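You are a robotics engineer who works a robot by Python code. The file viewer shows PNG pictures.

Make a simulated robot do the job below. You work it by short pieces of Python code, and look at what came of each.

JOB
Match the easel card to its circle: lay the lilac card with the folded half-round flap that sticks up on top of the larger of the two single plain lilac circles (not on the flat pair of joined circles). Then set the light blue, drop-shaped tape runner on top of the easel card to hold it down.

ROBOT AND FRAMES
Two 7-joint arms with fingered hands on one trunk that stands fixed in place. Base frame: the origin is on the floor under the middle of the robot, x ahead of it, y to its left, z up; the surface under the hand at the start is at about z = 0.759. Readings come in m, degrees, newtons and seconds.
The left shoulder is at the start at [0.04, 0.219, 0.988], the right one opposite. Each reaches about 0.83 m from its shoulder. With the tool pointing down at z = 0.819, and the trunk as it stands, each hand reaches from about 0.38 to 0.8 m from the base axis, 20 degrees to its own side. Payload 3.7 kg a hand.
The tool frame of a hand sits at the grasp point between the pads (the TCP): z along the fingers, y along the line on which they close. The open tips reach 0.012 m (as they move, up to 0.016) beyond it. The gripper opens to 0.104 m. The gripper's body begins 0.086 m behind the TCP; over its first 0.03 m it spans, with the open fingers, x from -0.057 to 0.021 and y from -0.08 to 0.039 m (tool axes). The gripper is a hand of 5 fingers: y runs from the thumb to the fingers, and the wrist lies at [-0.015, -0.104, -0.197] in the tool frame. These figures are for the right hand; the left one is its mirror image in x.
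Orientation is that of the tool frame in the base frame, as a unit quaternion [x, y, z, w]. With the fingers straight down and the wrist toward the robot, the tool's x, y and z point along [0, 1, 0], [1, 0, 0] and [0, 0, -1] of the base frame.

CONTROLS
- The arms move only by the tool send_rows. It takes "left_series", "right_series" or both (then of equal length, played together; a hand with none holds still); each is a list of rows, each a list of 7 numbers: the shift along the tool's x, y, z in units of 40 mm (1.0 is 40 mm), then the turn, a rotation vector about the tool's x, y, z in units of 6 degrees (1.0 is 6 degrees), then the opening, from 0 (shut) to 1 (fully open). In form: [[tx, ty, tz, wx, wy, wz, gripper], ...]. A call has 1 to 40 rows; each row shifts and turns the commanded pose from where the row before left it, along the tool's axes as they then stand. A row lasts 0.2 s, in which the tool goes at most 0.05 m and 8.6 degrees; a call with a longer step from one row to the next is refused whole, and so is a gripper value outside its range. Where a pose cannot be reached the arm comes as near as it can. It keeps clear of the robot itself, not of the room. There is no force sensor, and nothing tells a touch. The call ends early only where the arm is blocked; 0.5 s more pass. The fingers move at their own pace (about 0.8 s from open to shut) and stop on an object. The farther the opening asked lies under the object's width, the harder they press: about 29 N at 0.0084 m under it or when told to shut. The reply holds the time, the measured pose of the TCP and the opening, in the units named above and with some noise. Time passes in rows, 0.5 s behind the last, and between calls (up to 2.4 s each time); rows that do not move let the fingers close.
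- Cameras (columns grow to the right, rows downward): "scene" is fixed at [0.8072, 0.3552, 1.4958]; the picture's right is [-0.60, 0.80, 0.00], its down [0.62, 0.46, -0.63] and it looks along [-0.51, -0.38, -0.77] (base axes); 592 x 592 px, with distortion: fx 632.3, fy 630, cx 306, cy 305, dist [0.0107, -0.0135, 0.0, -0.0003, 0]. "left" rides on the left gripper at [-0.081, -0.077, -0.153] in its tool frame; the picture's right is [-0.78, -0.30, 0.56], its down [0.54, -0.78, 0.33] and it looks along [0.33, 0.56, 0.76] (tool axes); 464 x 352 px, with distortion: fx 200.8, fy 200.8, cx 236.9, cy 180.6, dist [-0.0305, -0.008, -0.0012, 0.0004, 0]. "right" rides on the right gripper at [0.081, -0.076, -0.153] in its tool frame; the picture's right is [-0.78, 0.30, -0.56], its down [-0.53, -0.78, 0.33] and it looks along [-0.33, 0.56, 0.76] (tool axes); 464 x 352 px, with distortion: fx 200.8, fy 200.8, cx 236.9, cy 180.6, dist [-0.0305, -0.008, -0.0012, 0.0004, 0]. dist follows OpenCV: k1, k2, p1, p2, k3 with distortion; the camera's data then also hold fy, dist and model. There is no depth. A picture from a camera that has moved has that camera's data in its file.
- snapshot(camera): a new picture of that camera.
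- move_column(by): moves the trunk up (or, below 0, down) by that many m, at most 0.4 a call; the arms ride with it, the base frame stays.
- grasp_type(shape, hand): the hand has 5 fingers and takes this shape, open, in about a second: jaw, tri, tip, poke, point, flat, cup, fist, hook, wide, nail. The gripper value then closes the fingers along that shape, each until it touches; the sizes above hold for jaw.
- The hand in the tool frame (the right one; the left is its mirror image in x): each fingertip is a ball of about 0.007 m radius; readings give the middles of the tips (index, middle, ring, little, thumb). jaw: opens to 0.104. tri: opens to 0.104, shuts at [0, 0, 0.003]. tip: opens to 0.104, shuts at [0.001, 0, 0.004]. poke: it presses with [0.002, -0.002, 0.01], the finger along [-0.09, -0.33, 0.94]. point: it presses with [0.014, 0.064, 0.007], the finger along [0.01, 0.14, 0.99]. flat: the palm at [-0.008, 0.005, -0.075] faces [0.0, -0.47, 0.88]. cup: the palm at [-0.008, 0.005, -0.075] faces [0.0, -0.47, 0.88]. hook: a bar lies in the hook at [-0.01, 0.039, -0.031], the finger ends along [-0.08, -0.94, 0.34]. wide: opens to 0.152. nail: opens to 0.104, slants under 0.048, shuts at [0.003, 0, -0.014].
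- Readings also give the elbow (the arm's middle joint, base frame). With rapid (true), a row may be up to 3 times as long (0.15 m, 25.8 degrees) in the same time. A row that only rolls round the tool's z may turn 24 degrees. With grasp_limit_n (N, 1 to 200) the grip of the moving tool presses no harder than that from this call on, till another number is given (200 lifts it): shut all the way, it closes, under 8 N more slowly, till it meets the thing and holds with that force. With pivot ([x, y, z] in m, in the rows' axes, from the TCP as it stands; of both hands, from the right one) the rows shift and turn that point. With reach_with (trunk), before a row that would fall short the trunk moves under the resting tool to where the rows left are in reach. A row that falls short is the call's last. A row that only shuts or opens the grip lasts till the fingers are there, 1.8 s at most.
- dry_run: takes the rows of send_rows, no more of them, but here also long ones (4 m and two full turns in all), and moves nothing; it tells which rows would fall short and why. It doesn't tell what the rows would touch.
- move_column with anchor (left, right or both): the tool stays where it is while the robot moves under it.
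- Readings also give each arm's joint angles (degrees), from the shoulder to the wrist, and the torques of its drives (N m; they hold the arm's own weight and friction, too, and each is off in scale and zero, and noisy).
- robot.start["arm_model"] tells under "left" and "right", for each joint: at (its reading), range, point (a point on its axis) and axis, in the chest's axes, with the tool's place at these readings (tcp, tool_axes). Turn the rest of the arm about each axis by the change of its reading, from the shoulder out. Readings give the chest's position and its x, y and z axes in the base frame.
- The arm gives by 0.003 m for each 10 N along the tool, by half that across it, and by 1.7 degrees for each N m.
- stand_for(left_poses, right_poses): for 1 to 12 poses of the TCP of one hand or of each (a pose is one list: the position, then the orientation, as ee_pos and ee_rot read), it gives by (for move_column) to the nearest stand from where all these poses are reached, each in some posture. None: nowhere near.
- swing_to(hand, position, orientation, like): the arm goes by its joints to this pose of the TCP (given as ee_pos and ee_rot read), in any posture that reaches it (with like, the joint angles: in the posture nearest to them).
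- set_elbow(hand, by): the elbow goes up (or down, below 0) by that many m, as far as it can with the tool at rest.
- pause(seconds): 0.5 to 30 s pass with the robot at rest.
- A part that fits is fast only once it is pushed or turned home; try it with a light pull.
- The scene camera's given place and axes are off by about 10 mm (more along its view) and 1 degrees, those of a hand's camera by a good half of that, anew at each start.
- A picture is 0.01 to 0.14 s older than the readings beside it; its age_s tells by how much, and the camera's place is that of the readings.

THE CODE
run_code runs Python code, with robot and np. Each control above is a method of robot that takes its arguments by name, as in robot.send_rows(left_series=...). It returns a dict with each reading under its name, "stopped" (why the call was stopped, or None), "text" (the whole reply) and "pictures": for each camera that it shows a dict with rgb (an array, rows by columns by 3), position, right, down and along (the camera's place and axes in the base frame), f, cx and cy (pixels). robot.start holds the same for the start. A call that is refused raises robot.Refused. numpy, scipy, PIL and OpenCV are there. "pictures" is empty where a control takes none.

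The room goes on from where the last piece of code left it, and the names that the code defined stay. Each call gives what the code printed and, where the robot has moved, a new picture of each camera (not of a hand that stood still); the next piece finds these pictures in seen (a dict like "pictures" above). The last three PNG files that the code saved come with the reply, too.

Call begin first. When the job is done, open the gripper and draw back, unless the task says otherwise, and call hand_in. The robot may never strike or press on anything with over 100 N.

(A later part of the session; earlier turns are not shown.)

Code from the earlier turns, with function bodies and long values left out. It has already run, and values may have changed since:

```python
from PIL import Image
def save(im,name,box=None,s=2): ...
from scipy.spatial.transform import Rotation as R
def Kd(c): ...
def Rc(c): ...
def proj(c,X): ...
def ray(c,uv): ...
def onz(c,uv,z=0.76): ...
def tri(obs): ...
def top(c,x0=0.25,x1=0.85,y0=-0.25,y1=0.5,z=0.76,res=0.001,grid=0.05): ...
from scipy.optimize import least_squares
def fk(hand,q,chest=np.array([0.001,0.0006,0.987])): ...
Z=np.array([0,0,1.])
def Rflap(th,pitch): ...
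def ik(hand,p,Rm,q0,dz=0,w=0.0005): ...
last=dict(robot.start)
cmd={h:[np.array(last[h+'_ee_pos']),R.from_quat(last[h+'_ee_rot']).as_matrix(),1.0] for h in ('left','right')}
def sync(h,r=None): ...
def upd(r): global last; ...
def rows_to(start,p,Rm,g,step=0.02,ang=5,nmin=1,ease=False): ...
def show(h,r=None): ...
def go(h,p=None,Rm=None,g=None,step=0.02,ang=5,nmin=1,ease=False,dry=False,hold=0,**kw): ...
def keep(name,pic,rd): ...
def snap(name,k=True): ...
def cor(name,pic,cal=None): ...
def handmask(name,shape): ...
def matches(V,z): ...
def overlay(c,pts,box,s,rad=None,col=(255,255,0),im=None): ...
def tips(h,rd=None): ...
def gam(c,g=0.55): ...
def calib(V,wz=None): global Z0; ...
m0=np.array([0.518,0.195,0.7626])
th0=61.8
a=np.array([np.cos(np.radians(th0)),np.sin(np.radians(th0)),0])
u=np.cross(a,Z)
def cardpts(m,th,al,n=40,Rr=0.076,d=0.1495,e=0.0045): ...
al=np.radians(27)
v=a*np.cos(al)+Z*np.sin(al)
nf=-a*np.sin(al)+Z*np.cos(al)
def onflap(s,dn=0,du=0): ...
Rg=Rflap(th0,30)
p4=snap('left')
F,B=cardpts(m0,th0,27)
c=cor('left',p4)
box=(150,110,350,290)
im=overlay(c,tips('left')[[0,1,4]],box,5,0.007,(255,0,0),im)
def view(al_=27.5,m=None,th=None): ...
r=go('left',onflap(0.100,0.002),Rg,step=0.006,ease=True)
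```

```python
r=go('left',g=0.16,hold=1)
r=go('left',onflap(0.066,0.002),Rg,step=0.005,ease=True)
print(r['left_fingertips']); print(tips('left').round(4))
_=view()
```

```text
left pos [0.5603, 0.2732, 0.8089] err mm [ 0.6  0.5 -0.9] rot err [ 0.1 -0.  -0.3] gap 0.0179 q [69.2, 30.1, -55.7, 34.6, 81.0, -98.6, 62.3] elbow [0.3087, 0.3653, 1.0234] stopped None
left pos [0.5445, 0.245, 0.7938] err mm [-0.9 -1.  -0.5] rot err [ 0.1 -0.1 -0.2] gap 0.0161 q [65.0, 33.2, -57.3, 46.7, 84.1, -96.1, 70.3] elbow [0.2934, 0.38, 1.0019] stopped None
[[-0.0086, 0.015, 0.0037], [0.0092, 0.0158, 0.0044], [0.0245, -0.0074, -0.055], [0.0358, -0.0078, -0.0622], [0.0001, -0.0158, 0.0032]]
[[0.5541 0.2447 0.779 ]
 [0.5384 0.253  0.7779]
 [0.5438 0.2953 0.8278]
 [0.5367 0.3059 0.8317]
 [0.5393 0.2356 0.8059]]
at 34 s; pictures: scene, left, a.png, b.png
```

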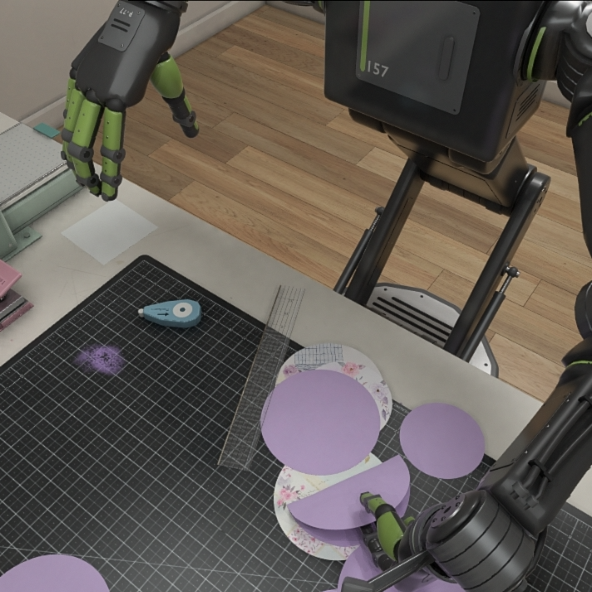

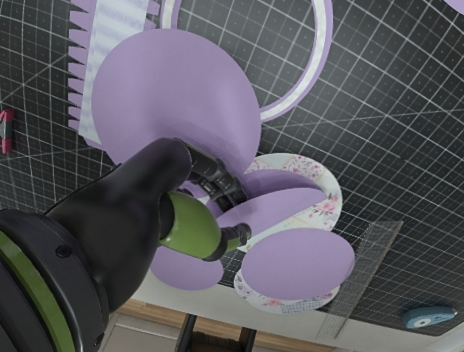

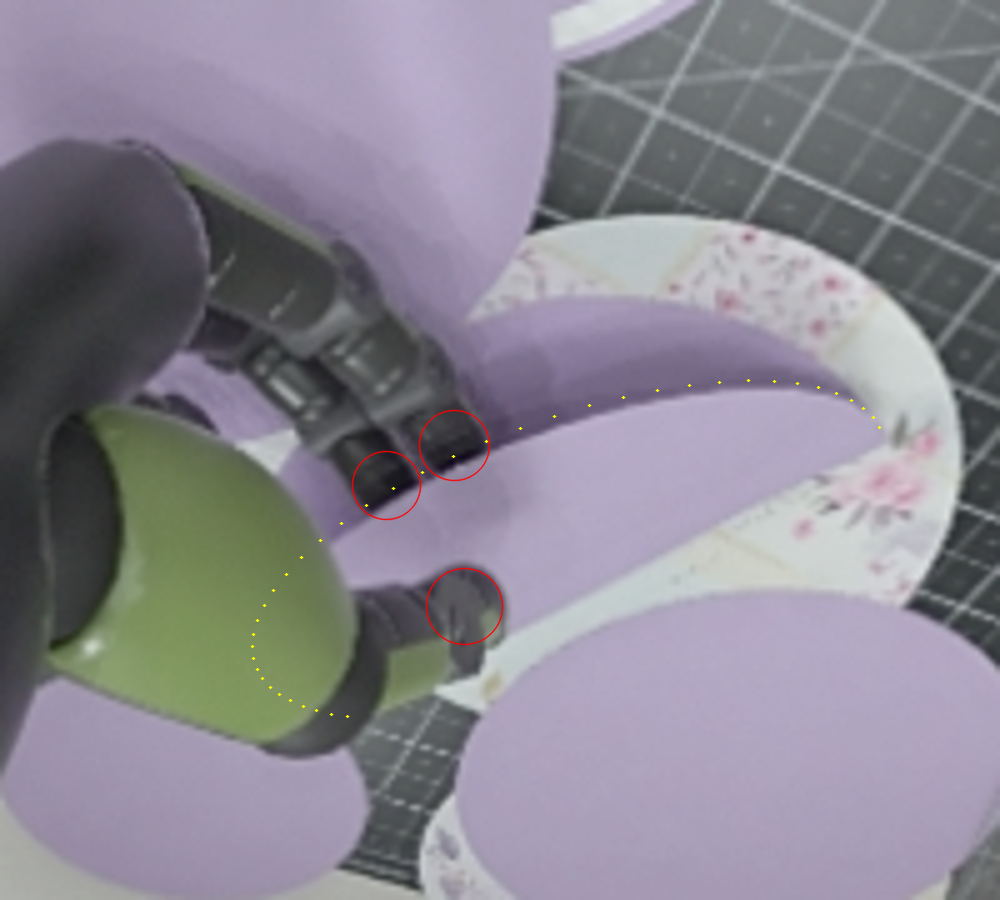

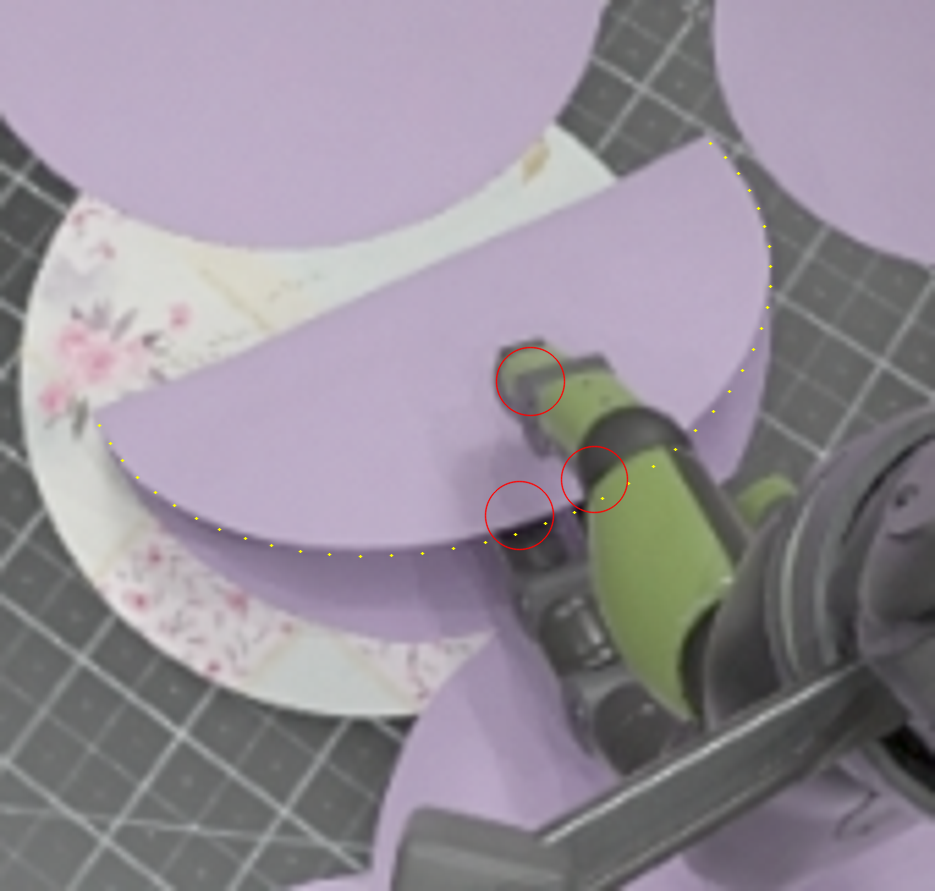

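```python
r=go('left',cmd['left'][0]+[0,0,0.002],Rg,step=0.001)
print(r['left_fingertips'])
r=go('left',g=0.08,hold=1,grasp_limit_n=12); print(r['left_fingertips'])
r=go('left',g=0.0,hold=3,grasp_limit_n=12); print(r['left_fingertips'])
m0=m0-0.002*a
_=view()
```

```text
left pos [0.5449, 0.2464, 0.795] err mm [-0.5  0.4 -1.3] rot err [ 0.1  0.  -0.2] gap 0.0161 q [65.0, 33.2, -57.3, 46.8, 84.1, -96.3, 70.3] elbow [0.2934, 0.38, 1.0019] stopped None
[[-0.0086, 0.015, 0.0037], [0.0092, 0.0158, 0.0044], [0.0245, -0.0074, -0.055], [0.0358, -0.0078, -0.0622], [0.0001, -0.0158, 0.0032]]
left pos [0.5449, 0.2464, 0.7949] err mm [-0.5  0.4 -1.4] rot err [ 0.1 -0.  -0.3] gap 0.0064 q [65.0, 33.2, -57.3, 46.8, 84.1, -96.3, 70.3] elbow [0.2934, 0.38, 1.0019] stopped None
[[-0.0096, 0.0114, 0.0038], [0.0087, 0.0112, 0.0038], [0.0245, -0.0074, -0.055], [0.0367, -0.0091, -0.0618], [-0.0002, -0.0111, 0.0026]]
left pos [0.5449, 0.2464, 0.7949] err mm [-0.5  0.4 -1.4] rot err [ 0.1 -0.  -0.3] gap 0.0001 q [65.0, 33.2, -57.3, 46.8, 84.1, -96.3, 70.3] elbow [0.2934, 0.38, 1.0019] stopped None
[[-0.0085, 0.0033, 0.0036], [0.0078, 0.0051, 0.0044], [0.025, -0.0073, -0.0603], [0.0357, -0.0092, -0.0667], [0.0003, -0.0027, 0.0039]]
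at 38 s; pictures: scene, left, a.png, b.png
```

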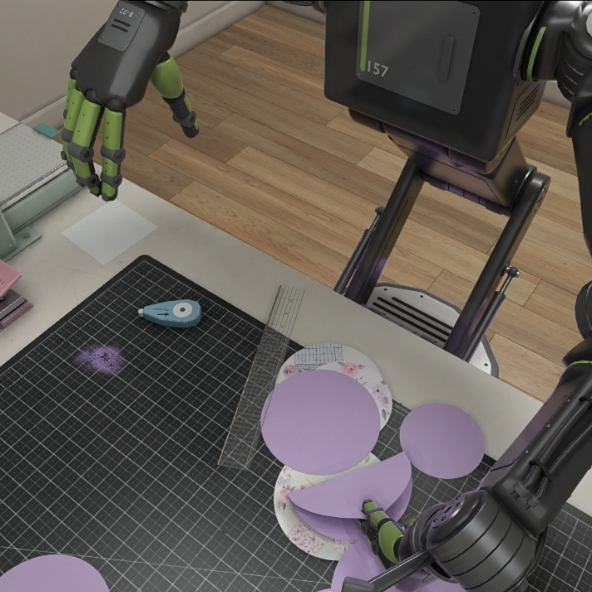

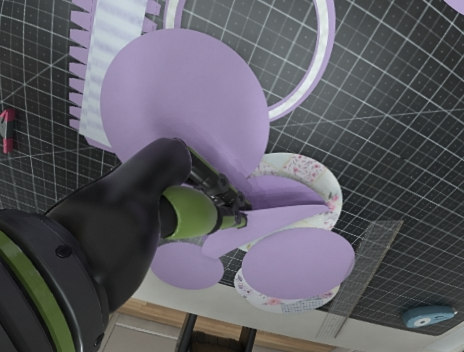

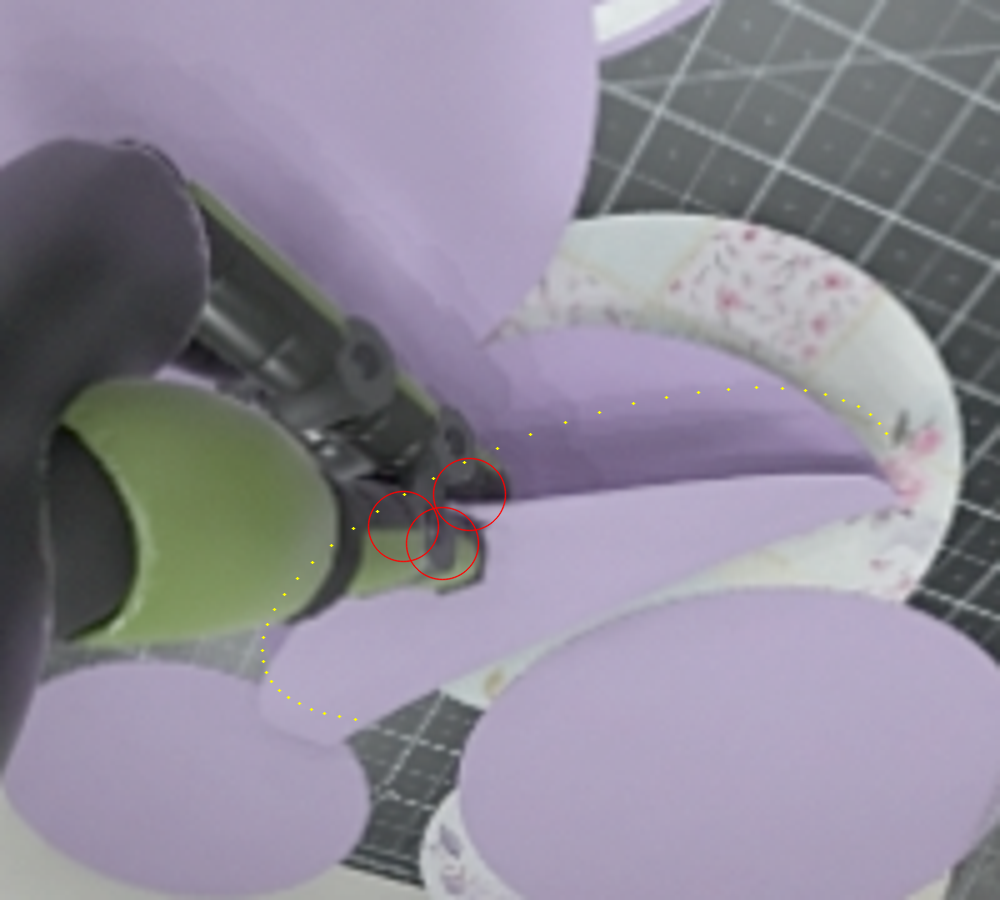

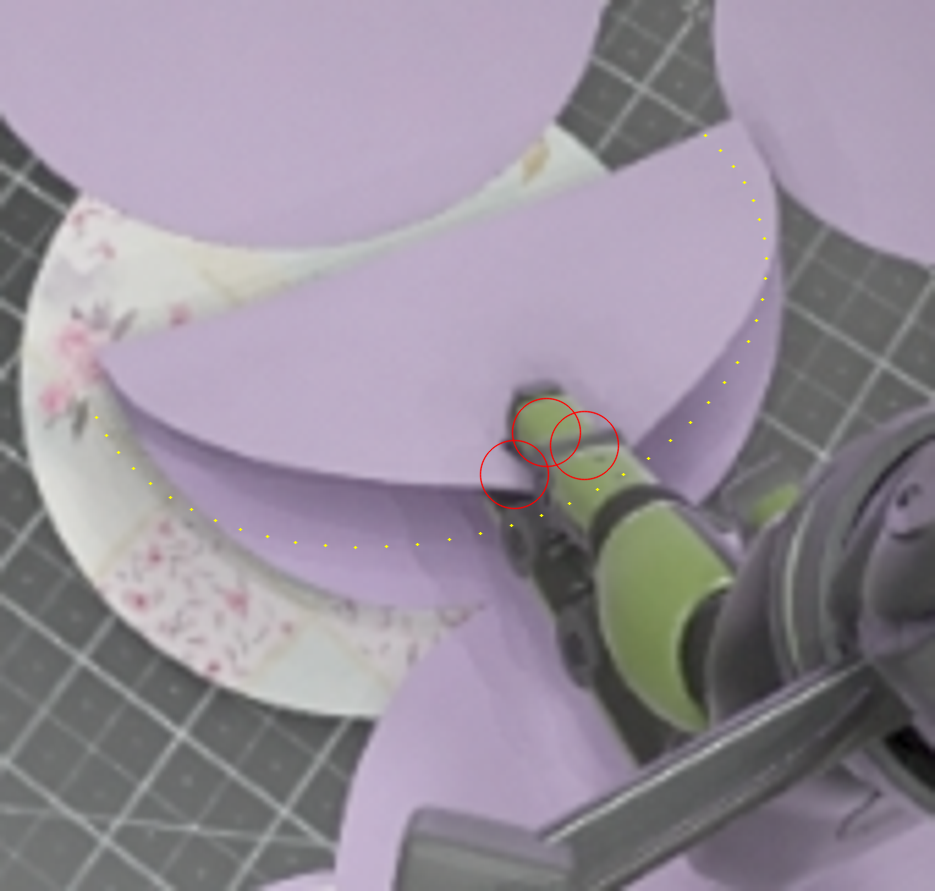

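```python
r=go('left',cmd['left'][0]+[0,0,0.03],Rg,step=0.005,ease=True); print(r['left_fingertips'])
pl,psn=view()
```

```text
left pos [0.5453, 0.2462, 0.8253] err mm [-0.1  0.2 -1. ] rot err [ 0.1 -0.1 -0.1] gap 0.0001 q [66.9, 34.6, -56.2, 50.1, 84.6, -99.5, 73.1] elbow [0.2915, 0.3865, 1.0122] stopped None
[[-0.0085, 0.0033, 0.0036], [0.0077, 0.0055, 0.0045], [0.0259, -0.0052, -0.0658], [0.0367, -0.0059, -0.0707], [0.0003, -0.0027, 0.0039]]
at 41 s; pictures: scene, left, a.png, b.png
```

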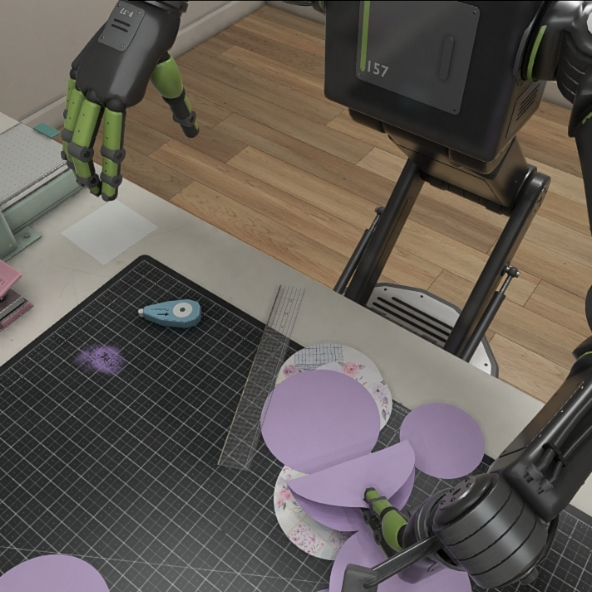

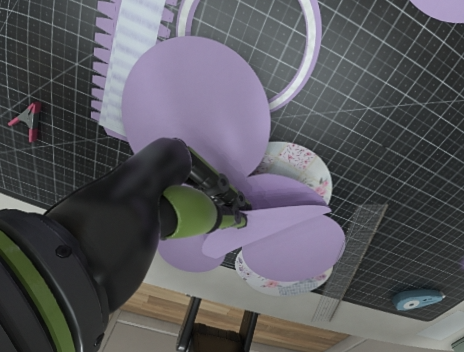

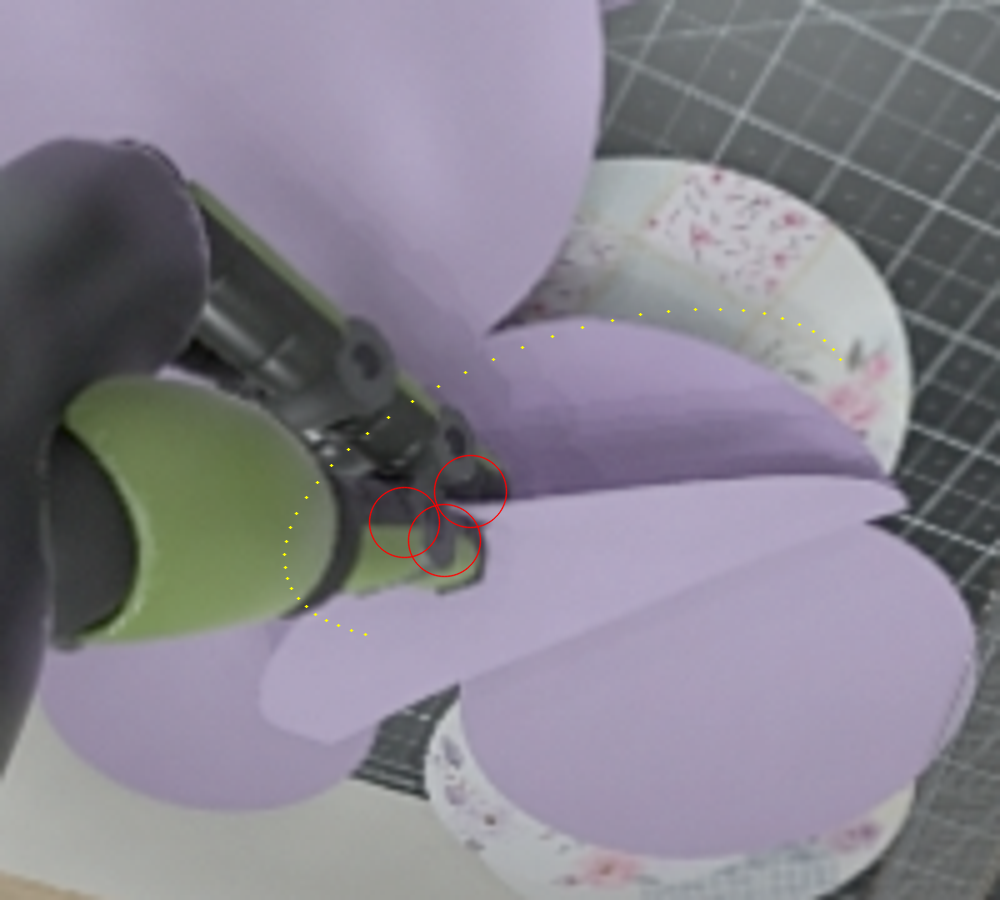

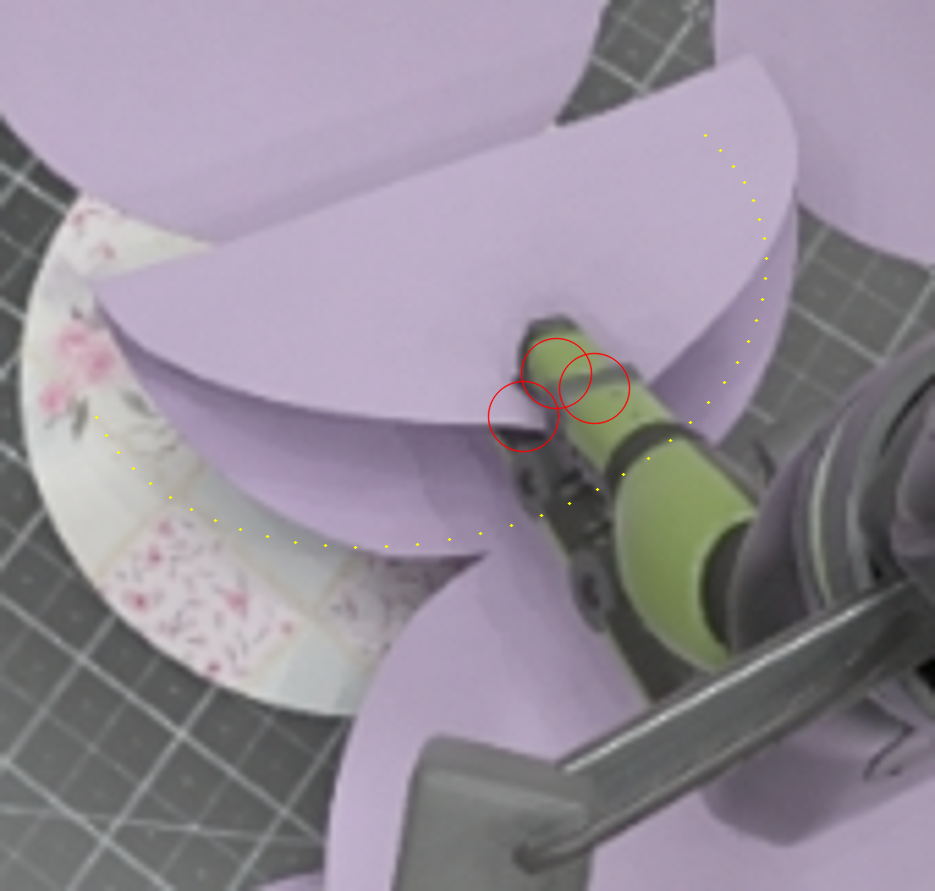

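```python
r=go('left',cmd['left'][0]+[0,0,0.05],Rg,step=0.006,ease=True); print(r['left_fingertips'])
pl=snap('left',False); psn=snap('scene',False); pr=snap('right',False)
save(gam(pl,0.8)['rgb'],'a.png',(90,20,370,300),3.5)
save(gam(psn,0.8)['rgb'],'b.png',(250,380,520,592),3.5)
save(gam(pr,0.8)['rgb'],'c.png',(0,40,160,260),4.5)
```

```text
left pos [0.5445, 0.2455, 0.8756] err mm [-0.9 -0.5 -0.7] rot err [ 0.1 -0.1 -0.1] gap 0.0001 q [70.7, 35.7, -54.6, 52.9, 85.4, -104.8, 76.4] elbow [0.2955, 0.3929, 1.0332] stopped None
[[-0.0085, 0.0033, 0.0036], [0.0077, 0.0055, 0.0045], [0.0259, -0.0052, -0.0658], [0.0367, -0.0059, -0.0707], [0.0003, -0.0027, 0.0039]]
at 44 s; pictures: scene, left, a.png, b.png, c.png
```

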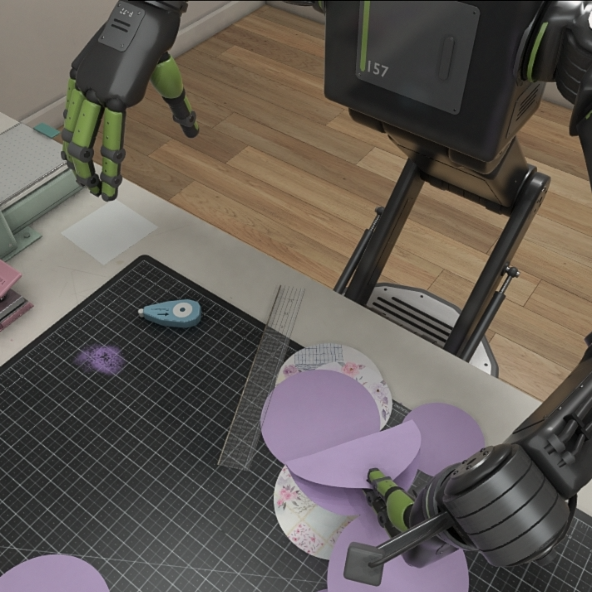

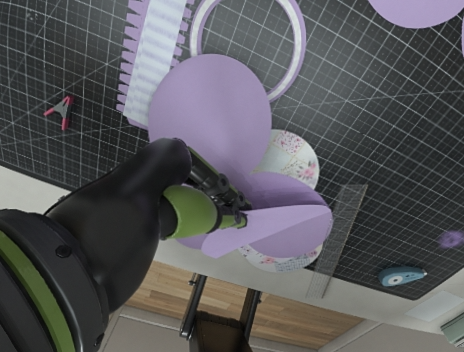

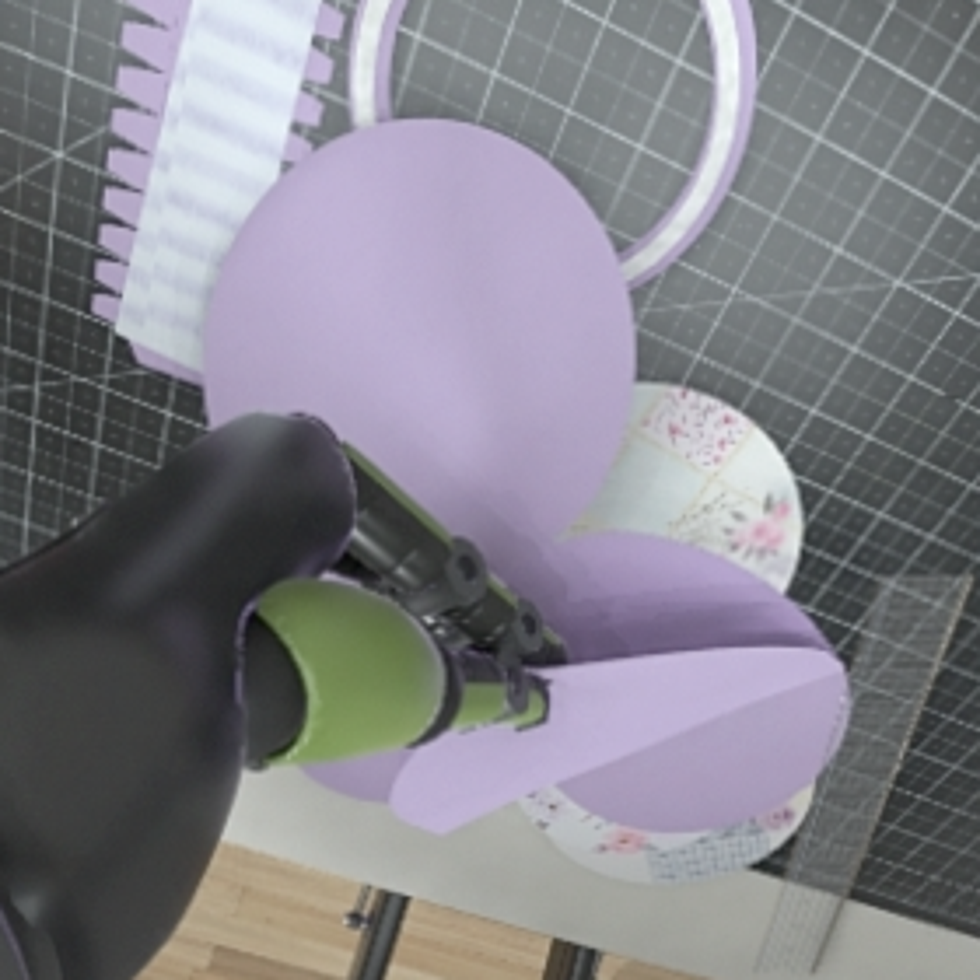

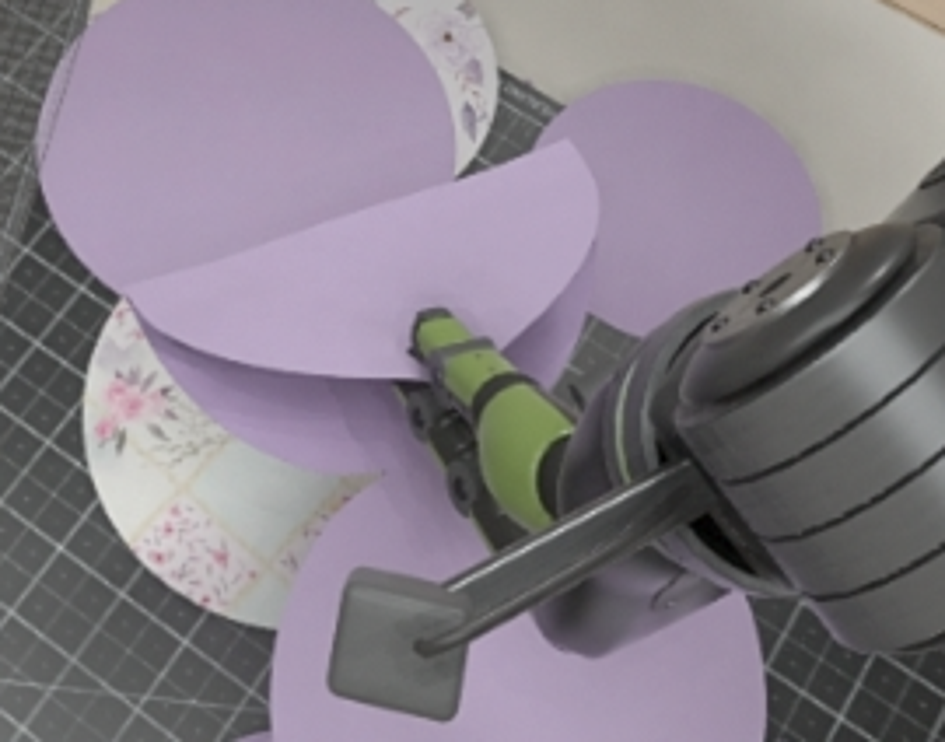

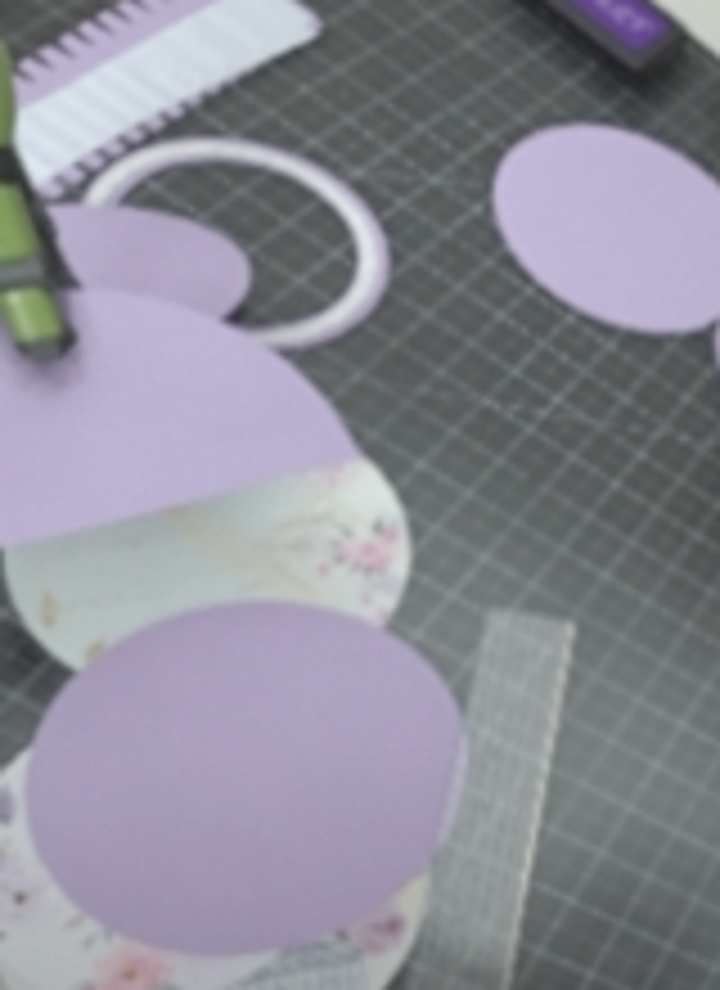

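```python
pl_prev=pl
r=go('left',cmd['left'][0]+[0,0,0.04],Rg,step=0.006,ease=True); upd(robot.pause(seconds=0.6))
pl=snap('left',False); psn=snap('scene',False); pr=snap('right',False)
Image.fromarray(((pl['rgb'].astype(float)+pl_prev['rgb'])/2).astype(np.uint8)).crop((90,20,370,300)).resize((980,980),Image.BICUBIC).save('a.png')
save(gam(psn,0.8)['rgb'],'b.png',(250,380,520,592),3.5)
save(gam(pl,0.8)['rgb'],'c.png',(90,20,370,300),3.5)
```

```text
left pos [0.544, 0.2467, 0.9159] err mm [-1.4  0.7 -0.4] rot err [ 0.2 -0.  -0.3] gap 0.0001 q [74.1, 36.0, -53.3, 54.1, 86.1, -109.0, 78.7] elbow [0.2995, 0.3925, 1.0499] stopped None
at 47 s; pictures: scene, left, a.png, b.png, c.png
```

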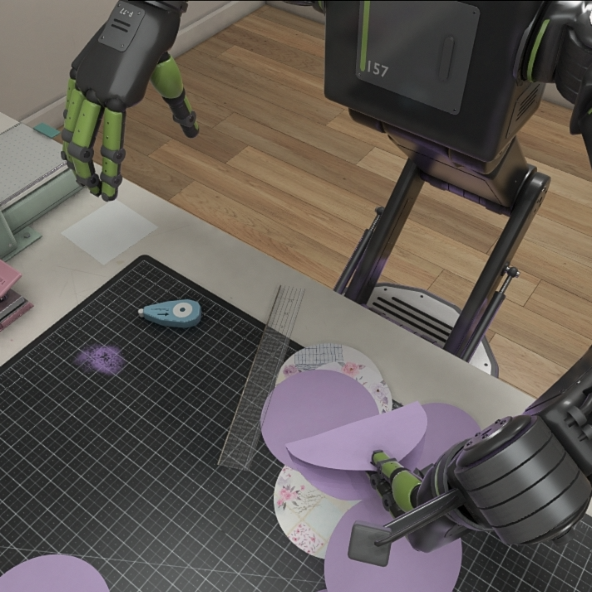

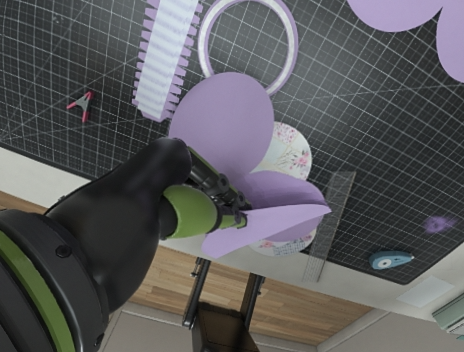

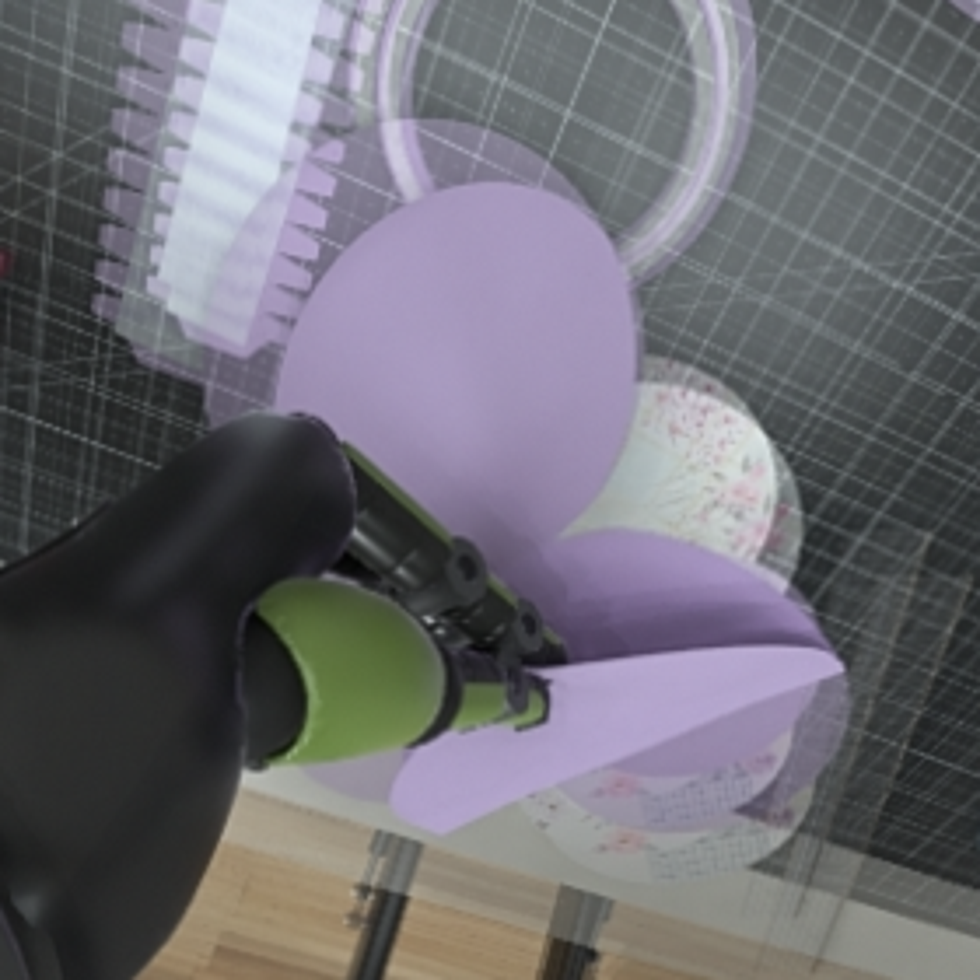

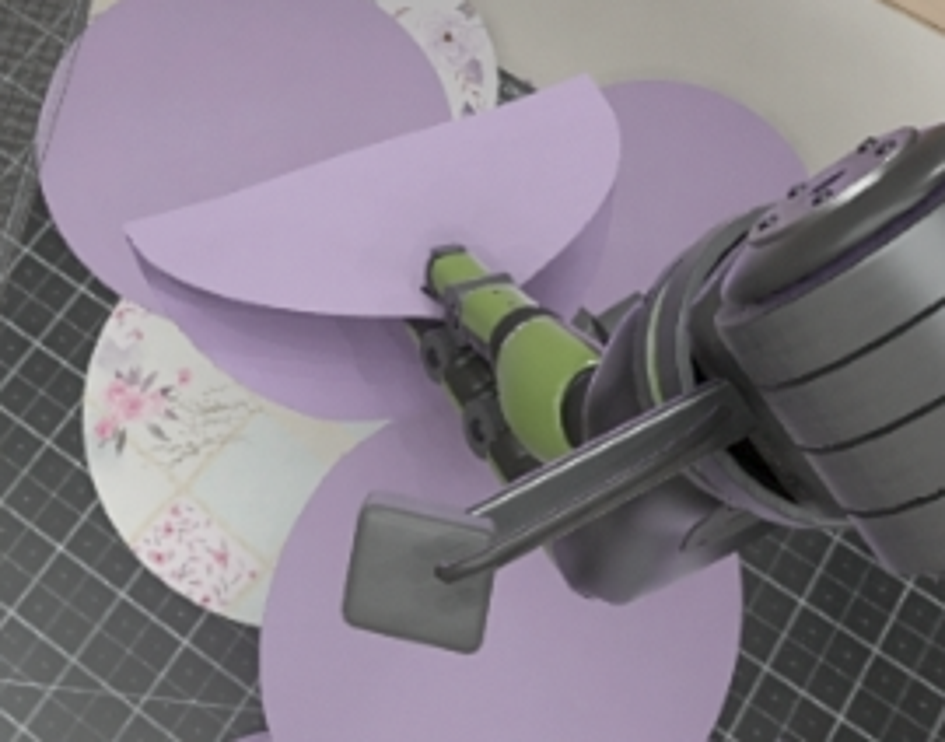

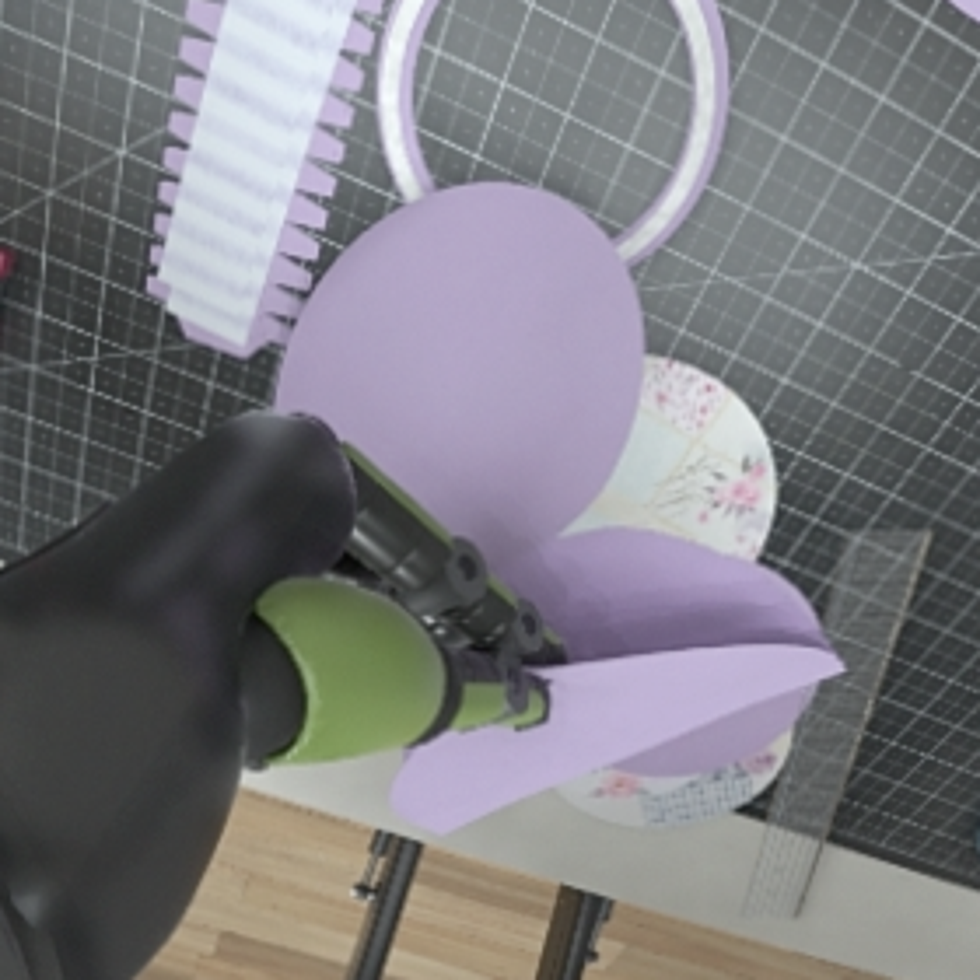

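```python
pl_prev=pl
r=upd(robot.move_column(by=0.04)); upd(robot.pause(seconds=0.8))
print(last['chest position']); 
for h in ('left','right'): sync(h); show(h)
pl=snap('left',False); psn=snap('scene',False); pr=snap('right',False)
Image.fromarray(((pl['rgb'].astype(float)+pl_prev['rgb'])/2).astype(np.uint8)).crop((90,20,370,300)).resize((980,980),Image.BICUBIC).save('a.png')
save(gam(psn,0.8)['rgb'],'b.png',(250,340,520,592),3.5)
save(gam(pl,0.8)['rgb'],'c.png',(90,20,370,300),3.5)
```

```text
[0.002, 0.0025, 1.1517]
left pos [0.5446, 0.2474, 0.9552] err mm [0. 0. 0.] rot err [0. 0. 0.] gap 0.0001 q [74.5, 36.3, -54.8, 54.1, 87.2, -108.3, 78.7] elbow [0.2994, 0.394, 1.0936] stopped None
right pos [0.4869, -0.0759, 1.1441] err mm [0. 0. 0.] rot err [0. 0. 0.] gap 0.1038 q [105.9, 29.2, -73.0, 103.5, -106.6, 100.1, -109.9] elbow [0.3149, -0.3573, 1.2372] stopped None
at 50 s; pictures: scene, right, left, a.png, b.png, c.png
```

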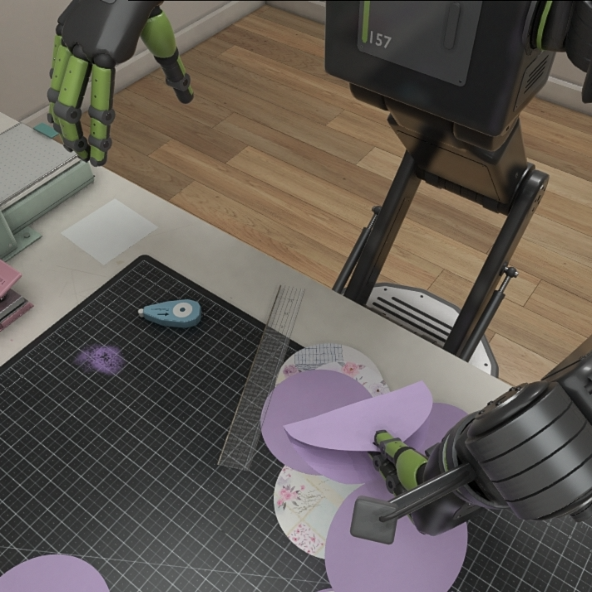

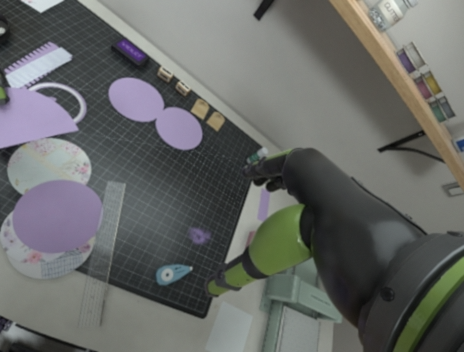

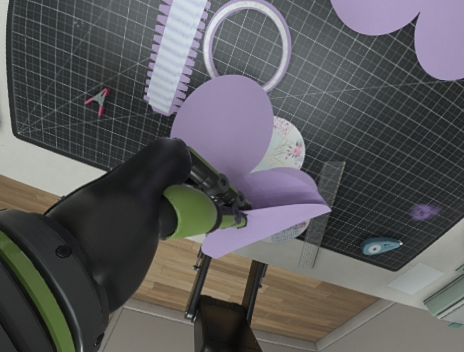

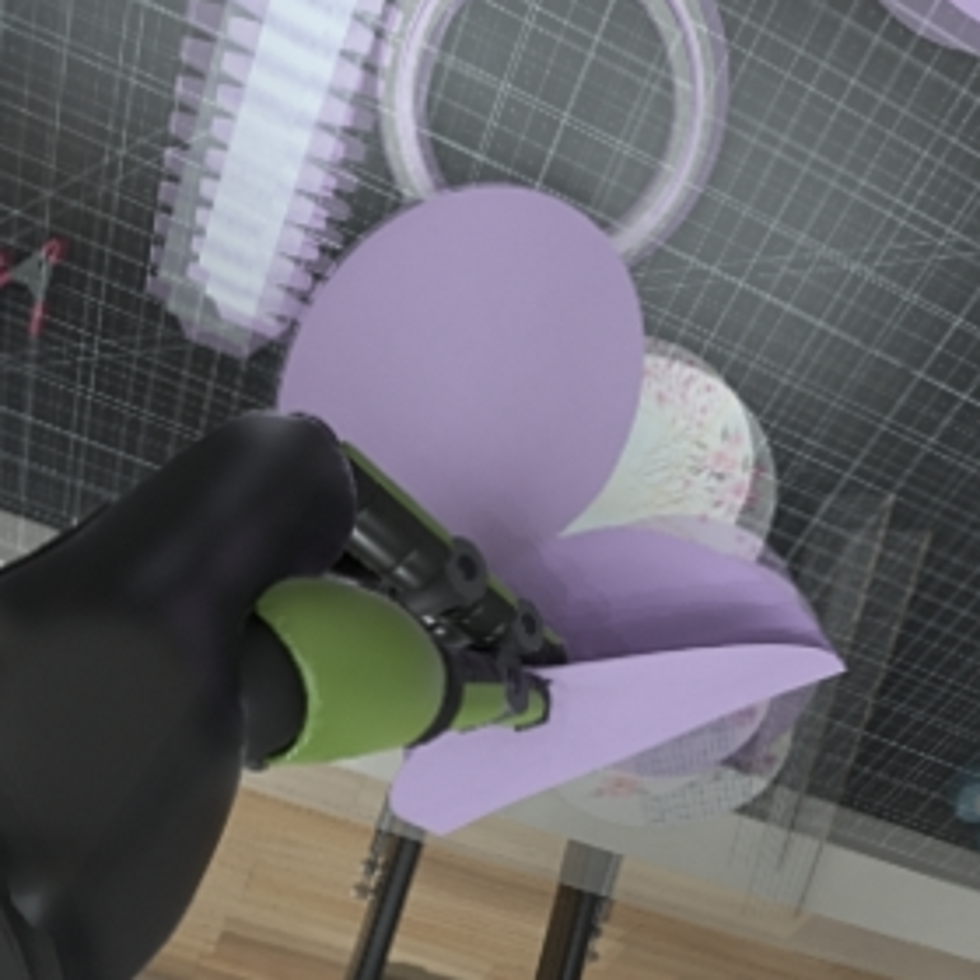

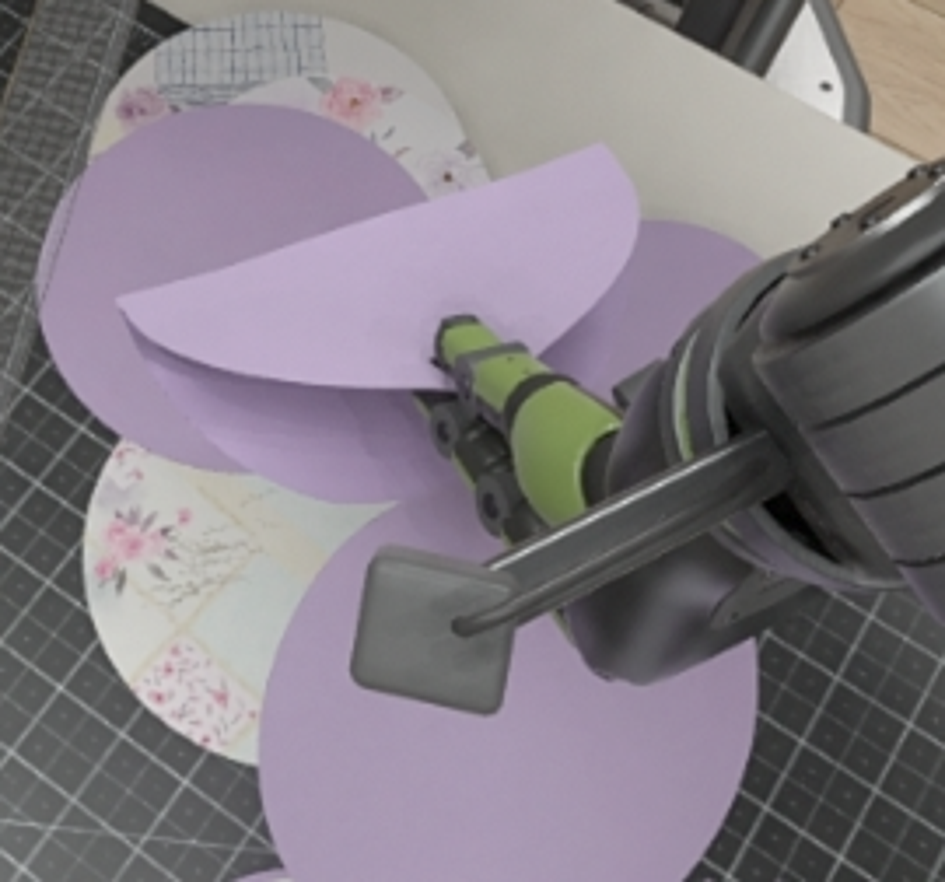

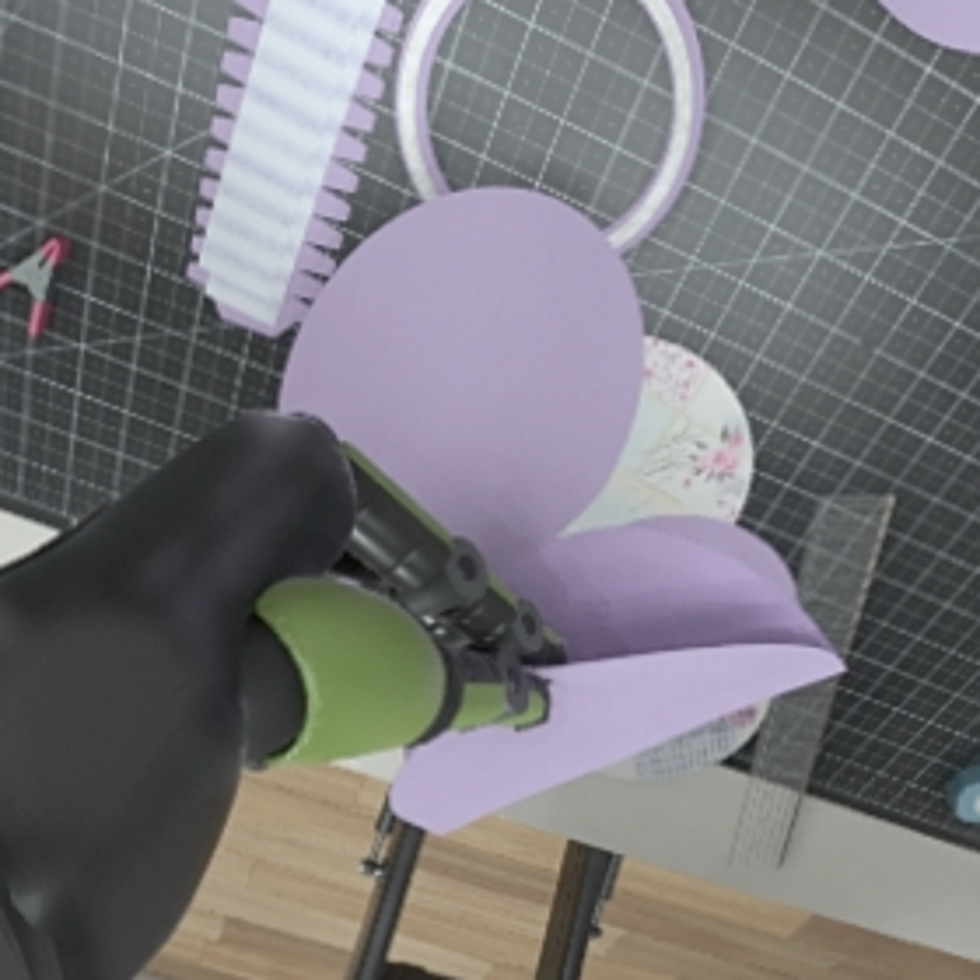

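```python
cl=cor('left',pl); cs=cor('scene',psn)
el=np.array([(282,400),(296,330),(340,260),(410,208),(490,186),(560,200),(615,245),(640,310),(640,390),(615,465),(570,525)])/3.5+[90,20]-0.5
es=np.array([(392,505),(330,560),(282,630),(260,720),(263,810),(285,875),(690,878),(735,810),(757,720),(755,650)])/3.5+[250,340]-0.5
t=np.linspace(0,2*np.pi,720)[:,None]
def circ(p):
    Rm=R.from_rotvec([p[3],p[4],0]).as_matrix(); return p[:3]+0.076*(np.cos(t)*Rm[:,0]+np.sin(t)*Rm[:,1])
def res(p):
    X=circ(p); o=[]
    for c,e in ((cl,el),(cs,es)):
        uv=proj(c,X); o+= [np.min(np.linalg.norm(uv-q,axis=1)) for q in e]
    return np.array(o)
s=least_squares(res,np.r_[0.57,0.29,0.87,-0.9*u[:2]],x_scale=[.01,.01,.01,.1,.1]); X=circ(s.x)
tcp=np.array(last['left_ee_pos']); lo=X[np.argmin(X[:,2])]
print(s.x.round(3),s.fun.round(1)); print('centre rel',(s.x[:3]-tcp)@np.array([a,u,Z]).T,'lowest rel',(lo-tcp)@np.array([a,u,Z]).T,lo)
ends=[tri([(cl,np.array(p)/3.5+[90,20]-0.5),(cs,np.array(q)/3.5+[250,340]-0.5)]) for p,q in (((845,667),(117,300)),((441,833),(603,145)))]
for e in ends: print((e[0]-tcp)@np.array([a,u,Z]).T,e[1])
go('left',[0.46,0.135,0.95],Rflap(5,30),dry=True)
```

```text
[ 0.581  0.295  0.854 -0.655  0.408] [1.1 0.5 0.7 0.2 0.3 0.2 0.4 0.2 0.1 0.3 0.3 0.5 0.4 0.7 0.2 0.  0.5 0.7
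 0.5 0.3 0.2]
centre rel [ 0.05884087  0.00993716 -0.101681  ] lowest rel [ 0.11319508  0.01348443 -0.15468134] [0.6099743  0.34078714 0.80051866]
[-0.07024807  0.07275867 -0.02012522] [[-0.3, 0.4], [-0.4, 0.4]]
[-0.0590681  -0.08146682 -0.02740196] [[-0.2, -0.1], [-0.3, -0.1]]
every row is in reach
left fingertips at the last pose, as now bent (base frame): [[0.459, 0.124, 0.946], [0.458, 0.142, 0.943], [0.512, 0.164, 0.988], [0.515, 0.176, 0.991], [0.455, 0.133, 0.951]]
at 52 s; pictures: scene
```

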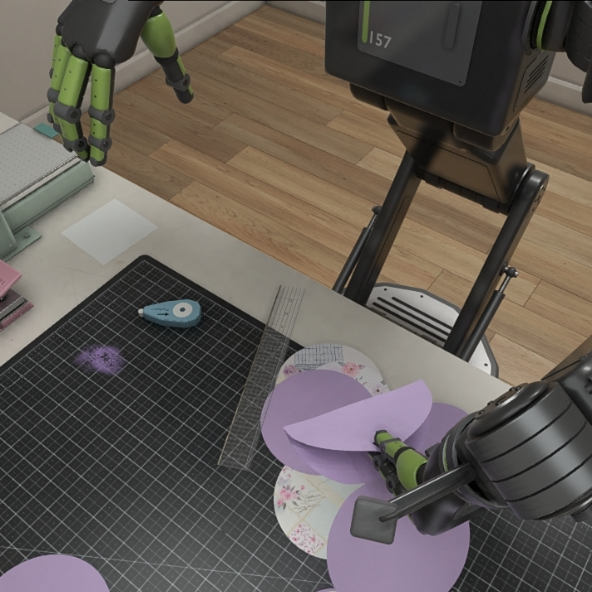

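```python
thh=23; ah=np.array([np.cos(np.radians(thh)),np.sin(np.radians(thh)),0]); uh=np.cross(ah,Z)
Cbig=np.array([0.4665,0.1215,0.763]); Cf=np.array([0.4829,0.1349,0.763])
Tf=Cf-0.087*ah-0.0065*uh; Tf[2]=0.797
Rp=Rflap(thh,30)
def pathz(z):
    h=min(z,0.918)-0.787; p=Tf+ah*(0.2235-np.sqrt(0.2235**2-h*h))*1.17; p[2]=z; return p
print(Tf,pathz(0.918),pathz(0.876))
go('left',pathz(0.955),Rp,step=0.009,ang=2.5,ease=True,dry=True)
r=go('left',pathz(0.955),Rp,step=0.009,ang=2.5,ease=True); upd(robot.pause(seconds=1.5))
def ring(cen,Rr,n=60):
    t=np.linspace(0,2*np.pi,n)[:,None]; return np.array(cen)+Rr*(np.cos(t)*[1,0,0]+np.sin(t)*[0,1,0])
def view2():
    pl=snap('left',False); psn=snap('scene',False); pr=snap('right',False)
    for nm,pic,box,s,fn in (('left',pl,(90,0,390,300),3.2,'a'),('scene',psn,(210,270,470,560),3.4,'b'),('right',pr,(0,130,170,330),4.5,'c')):
        c=cor(nm,pic); im=overlay(gam(c,0.8),ring(Cf,0.076),box,s); im=overlay(c,ring(Cbig,0.0775),box,s,None,(255,0,0),im); Image.fromarray(im).save(fn+'.png')
    return pl,psn,pr
_=view2()
```

```text
[0.40027633 0.10688967 0.797     ] [0.44595845 0.12628059 0.918     ] [0.42018424 0.11534008 0.876     ]
every row is in reach
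left fingertips at the last pose, as now bent (base frame): [[0.449, 0.115, 0.951], [0.442, 0.132, 0.948], [0.487, 0.17, 0.993], [0.485, 0.182, 0.996], [0.442, 0.123, 0.956]]
left pos [0.4458, 0.123, 0.9563] err mm [-0.2 -3.3  1.3] rot err [ 0.1 -0.   0.3] gap 0.0001 q [81.2, 31.4, -76.8, 75.5, 102.1, -104.9, 70.2] elbow [0.3188, 0.3675, 1.1193] stopped None
at 59 s; pictures: scene, left, a.png, b.png, c.png
```

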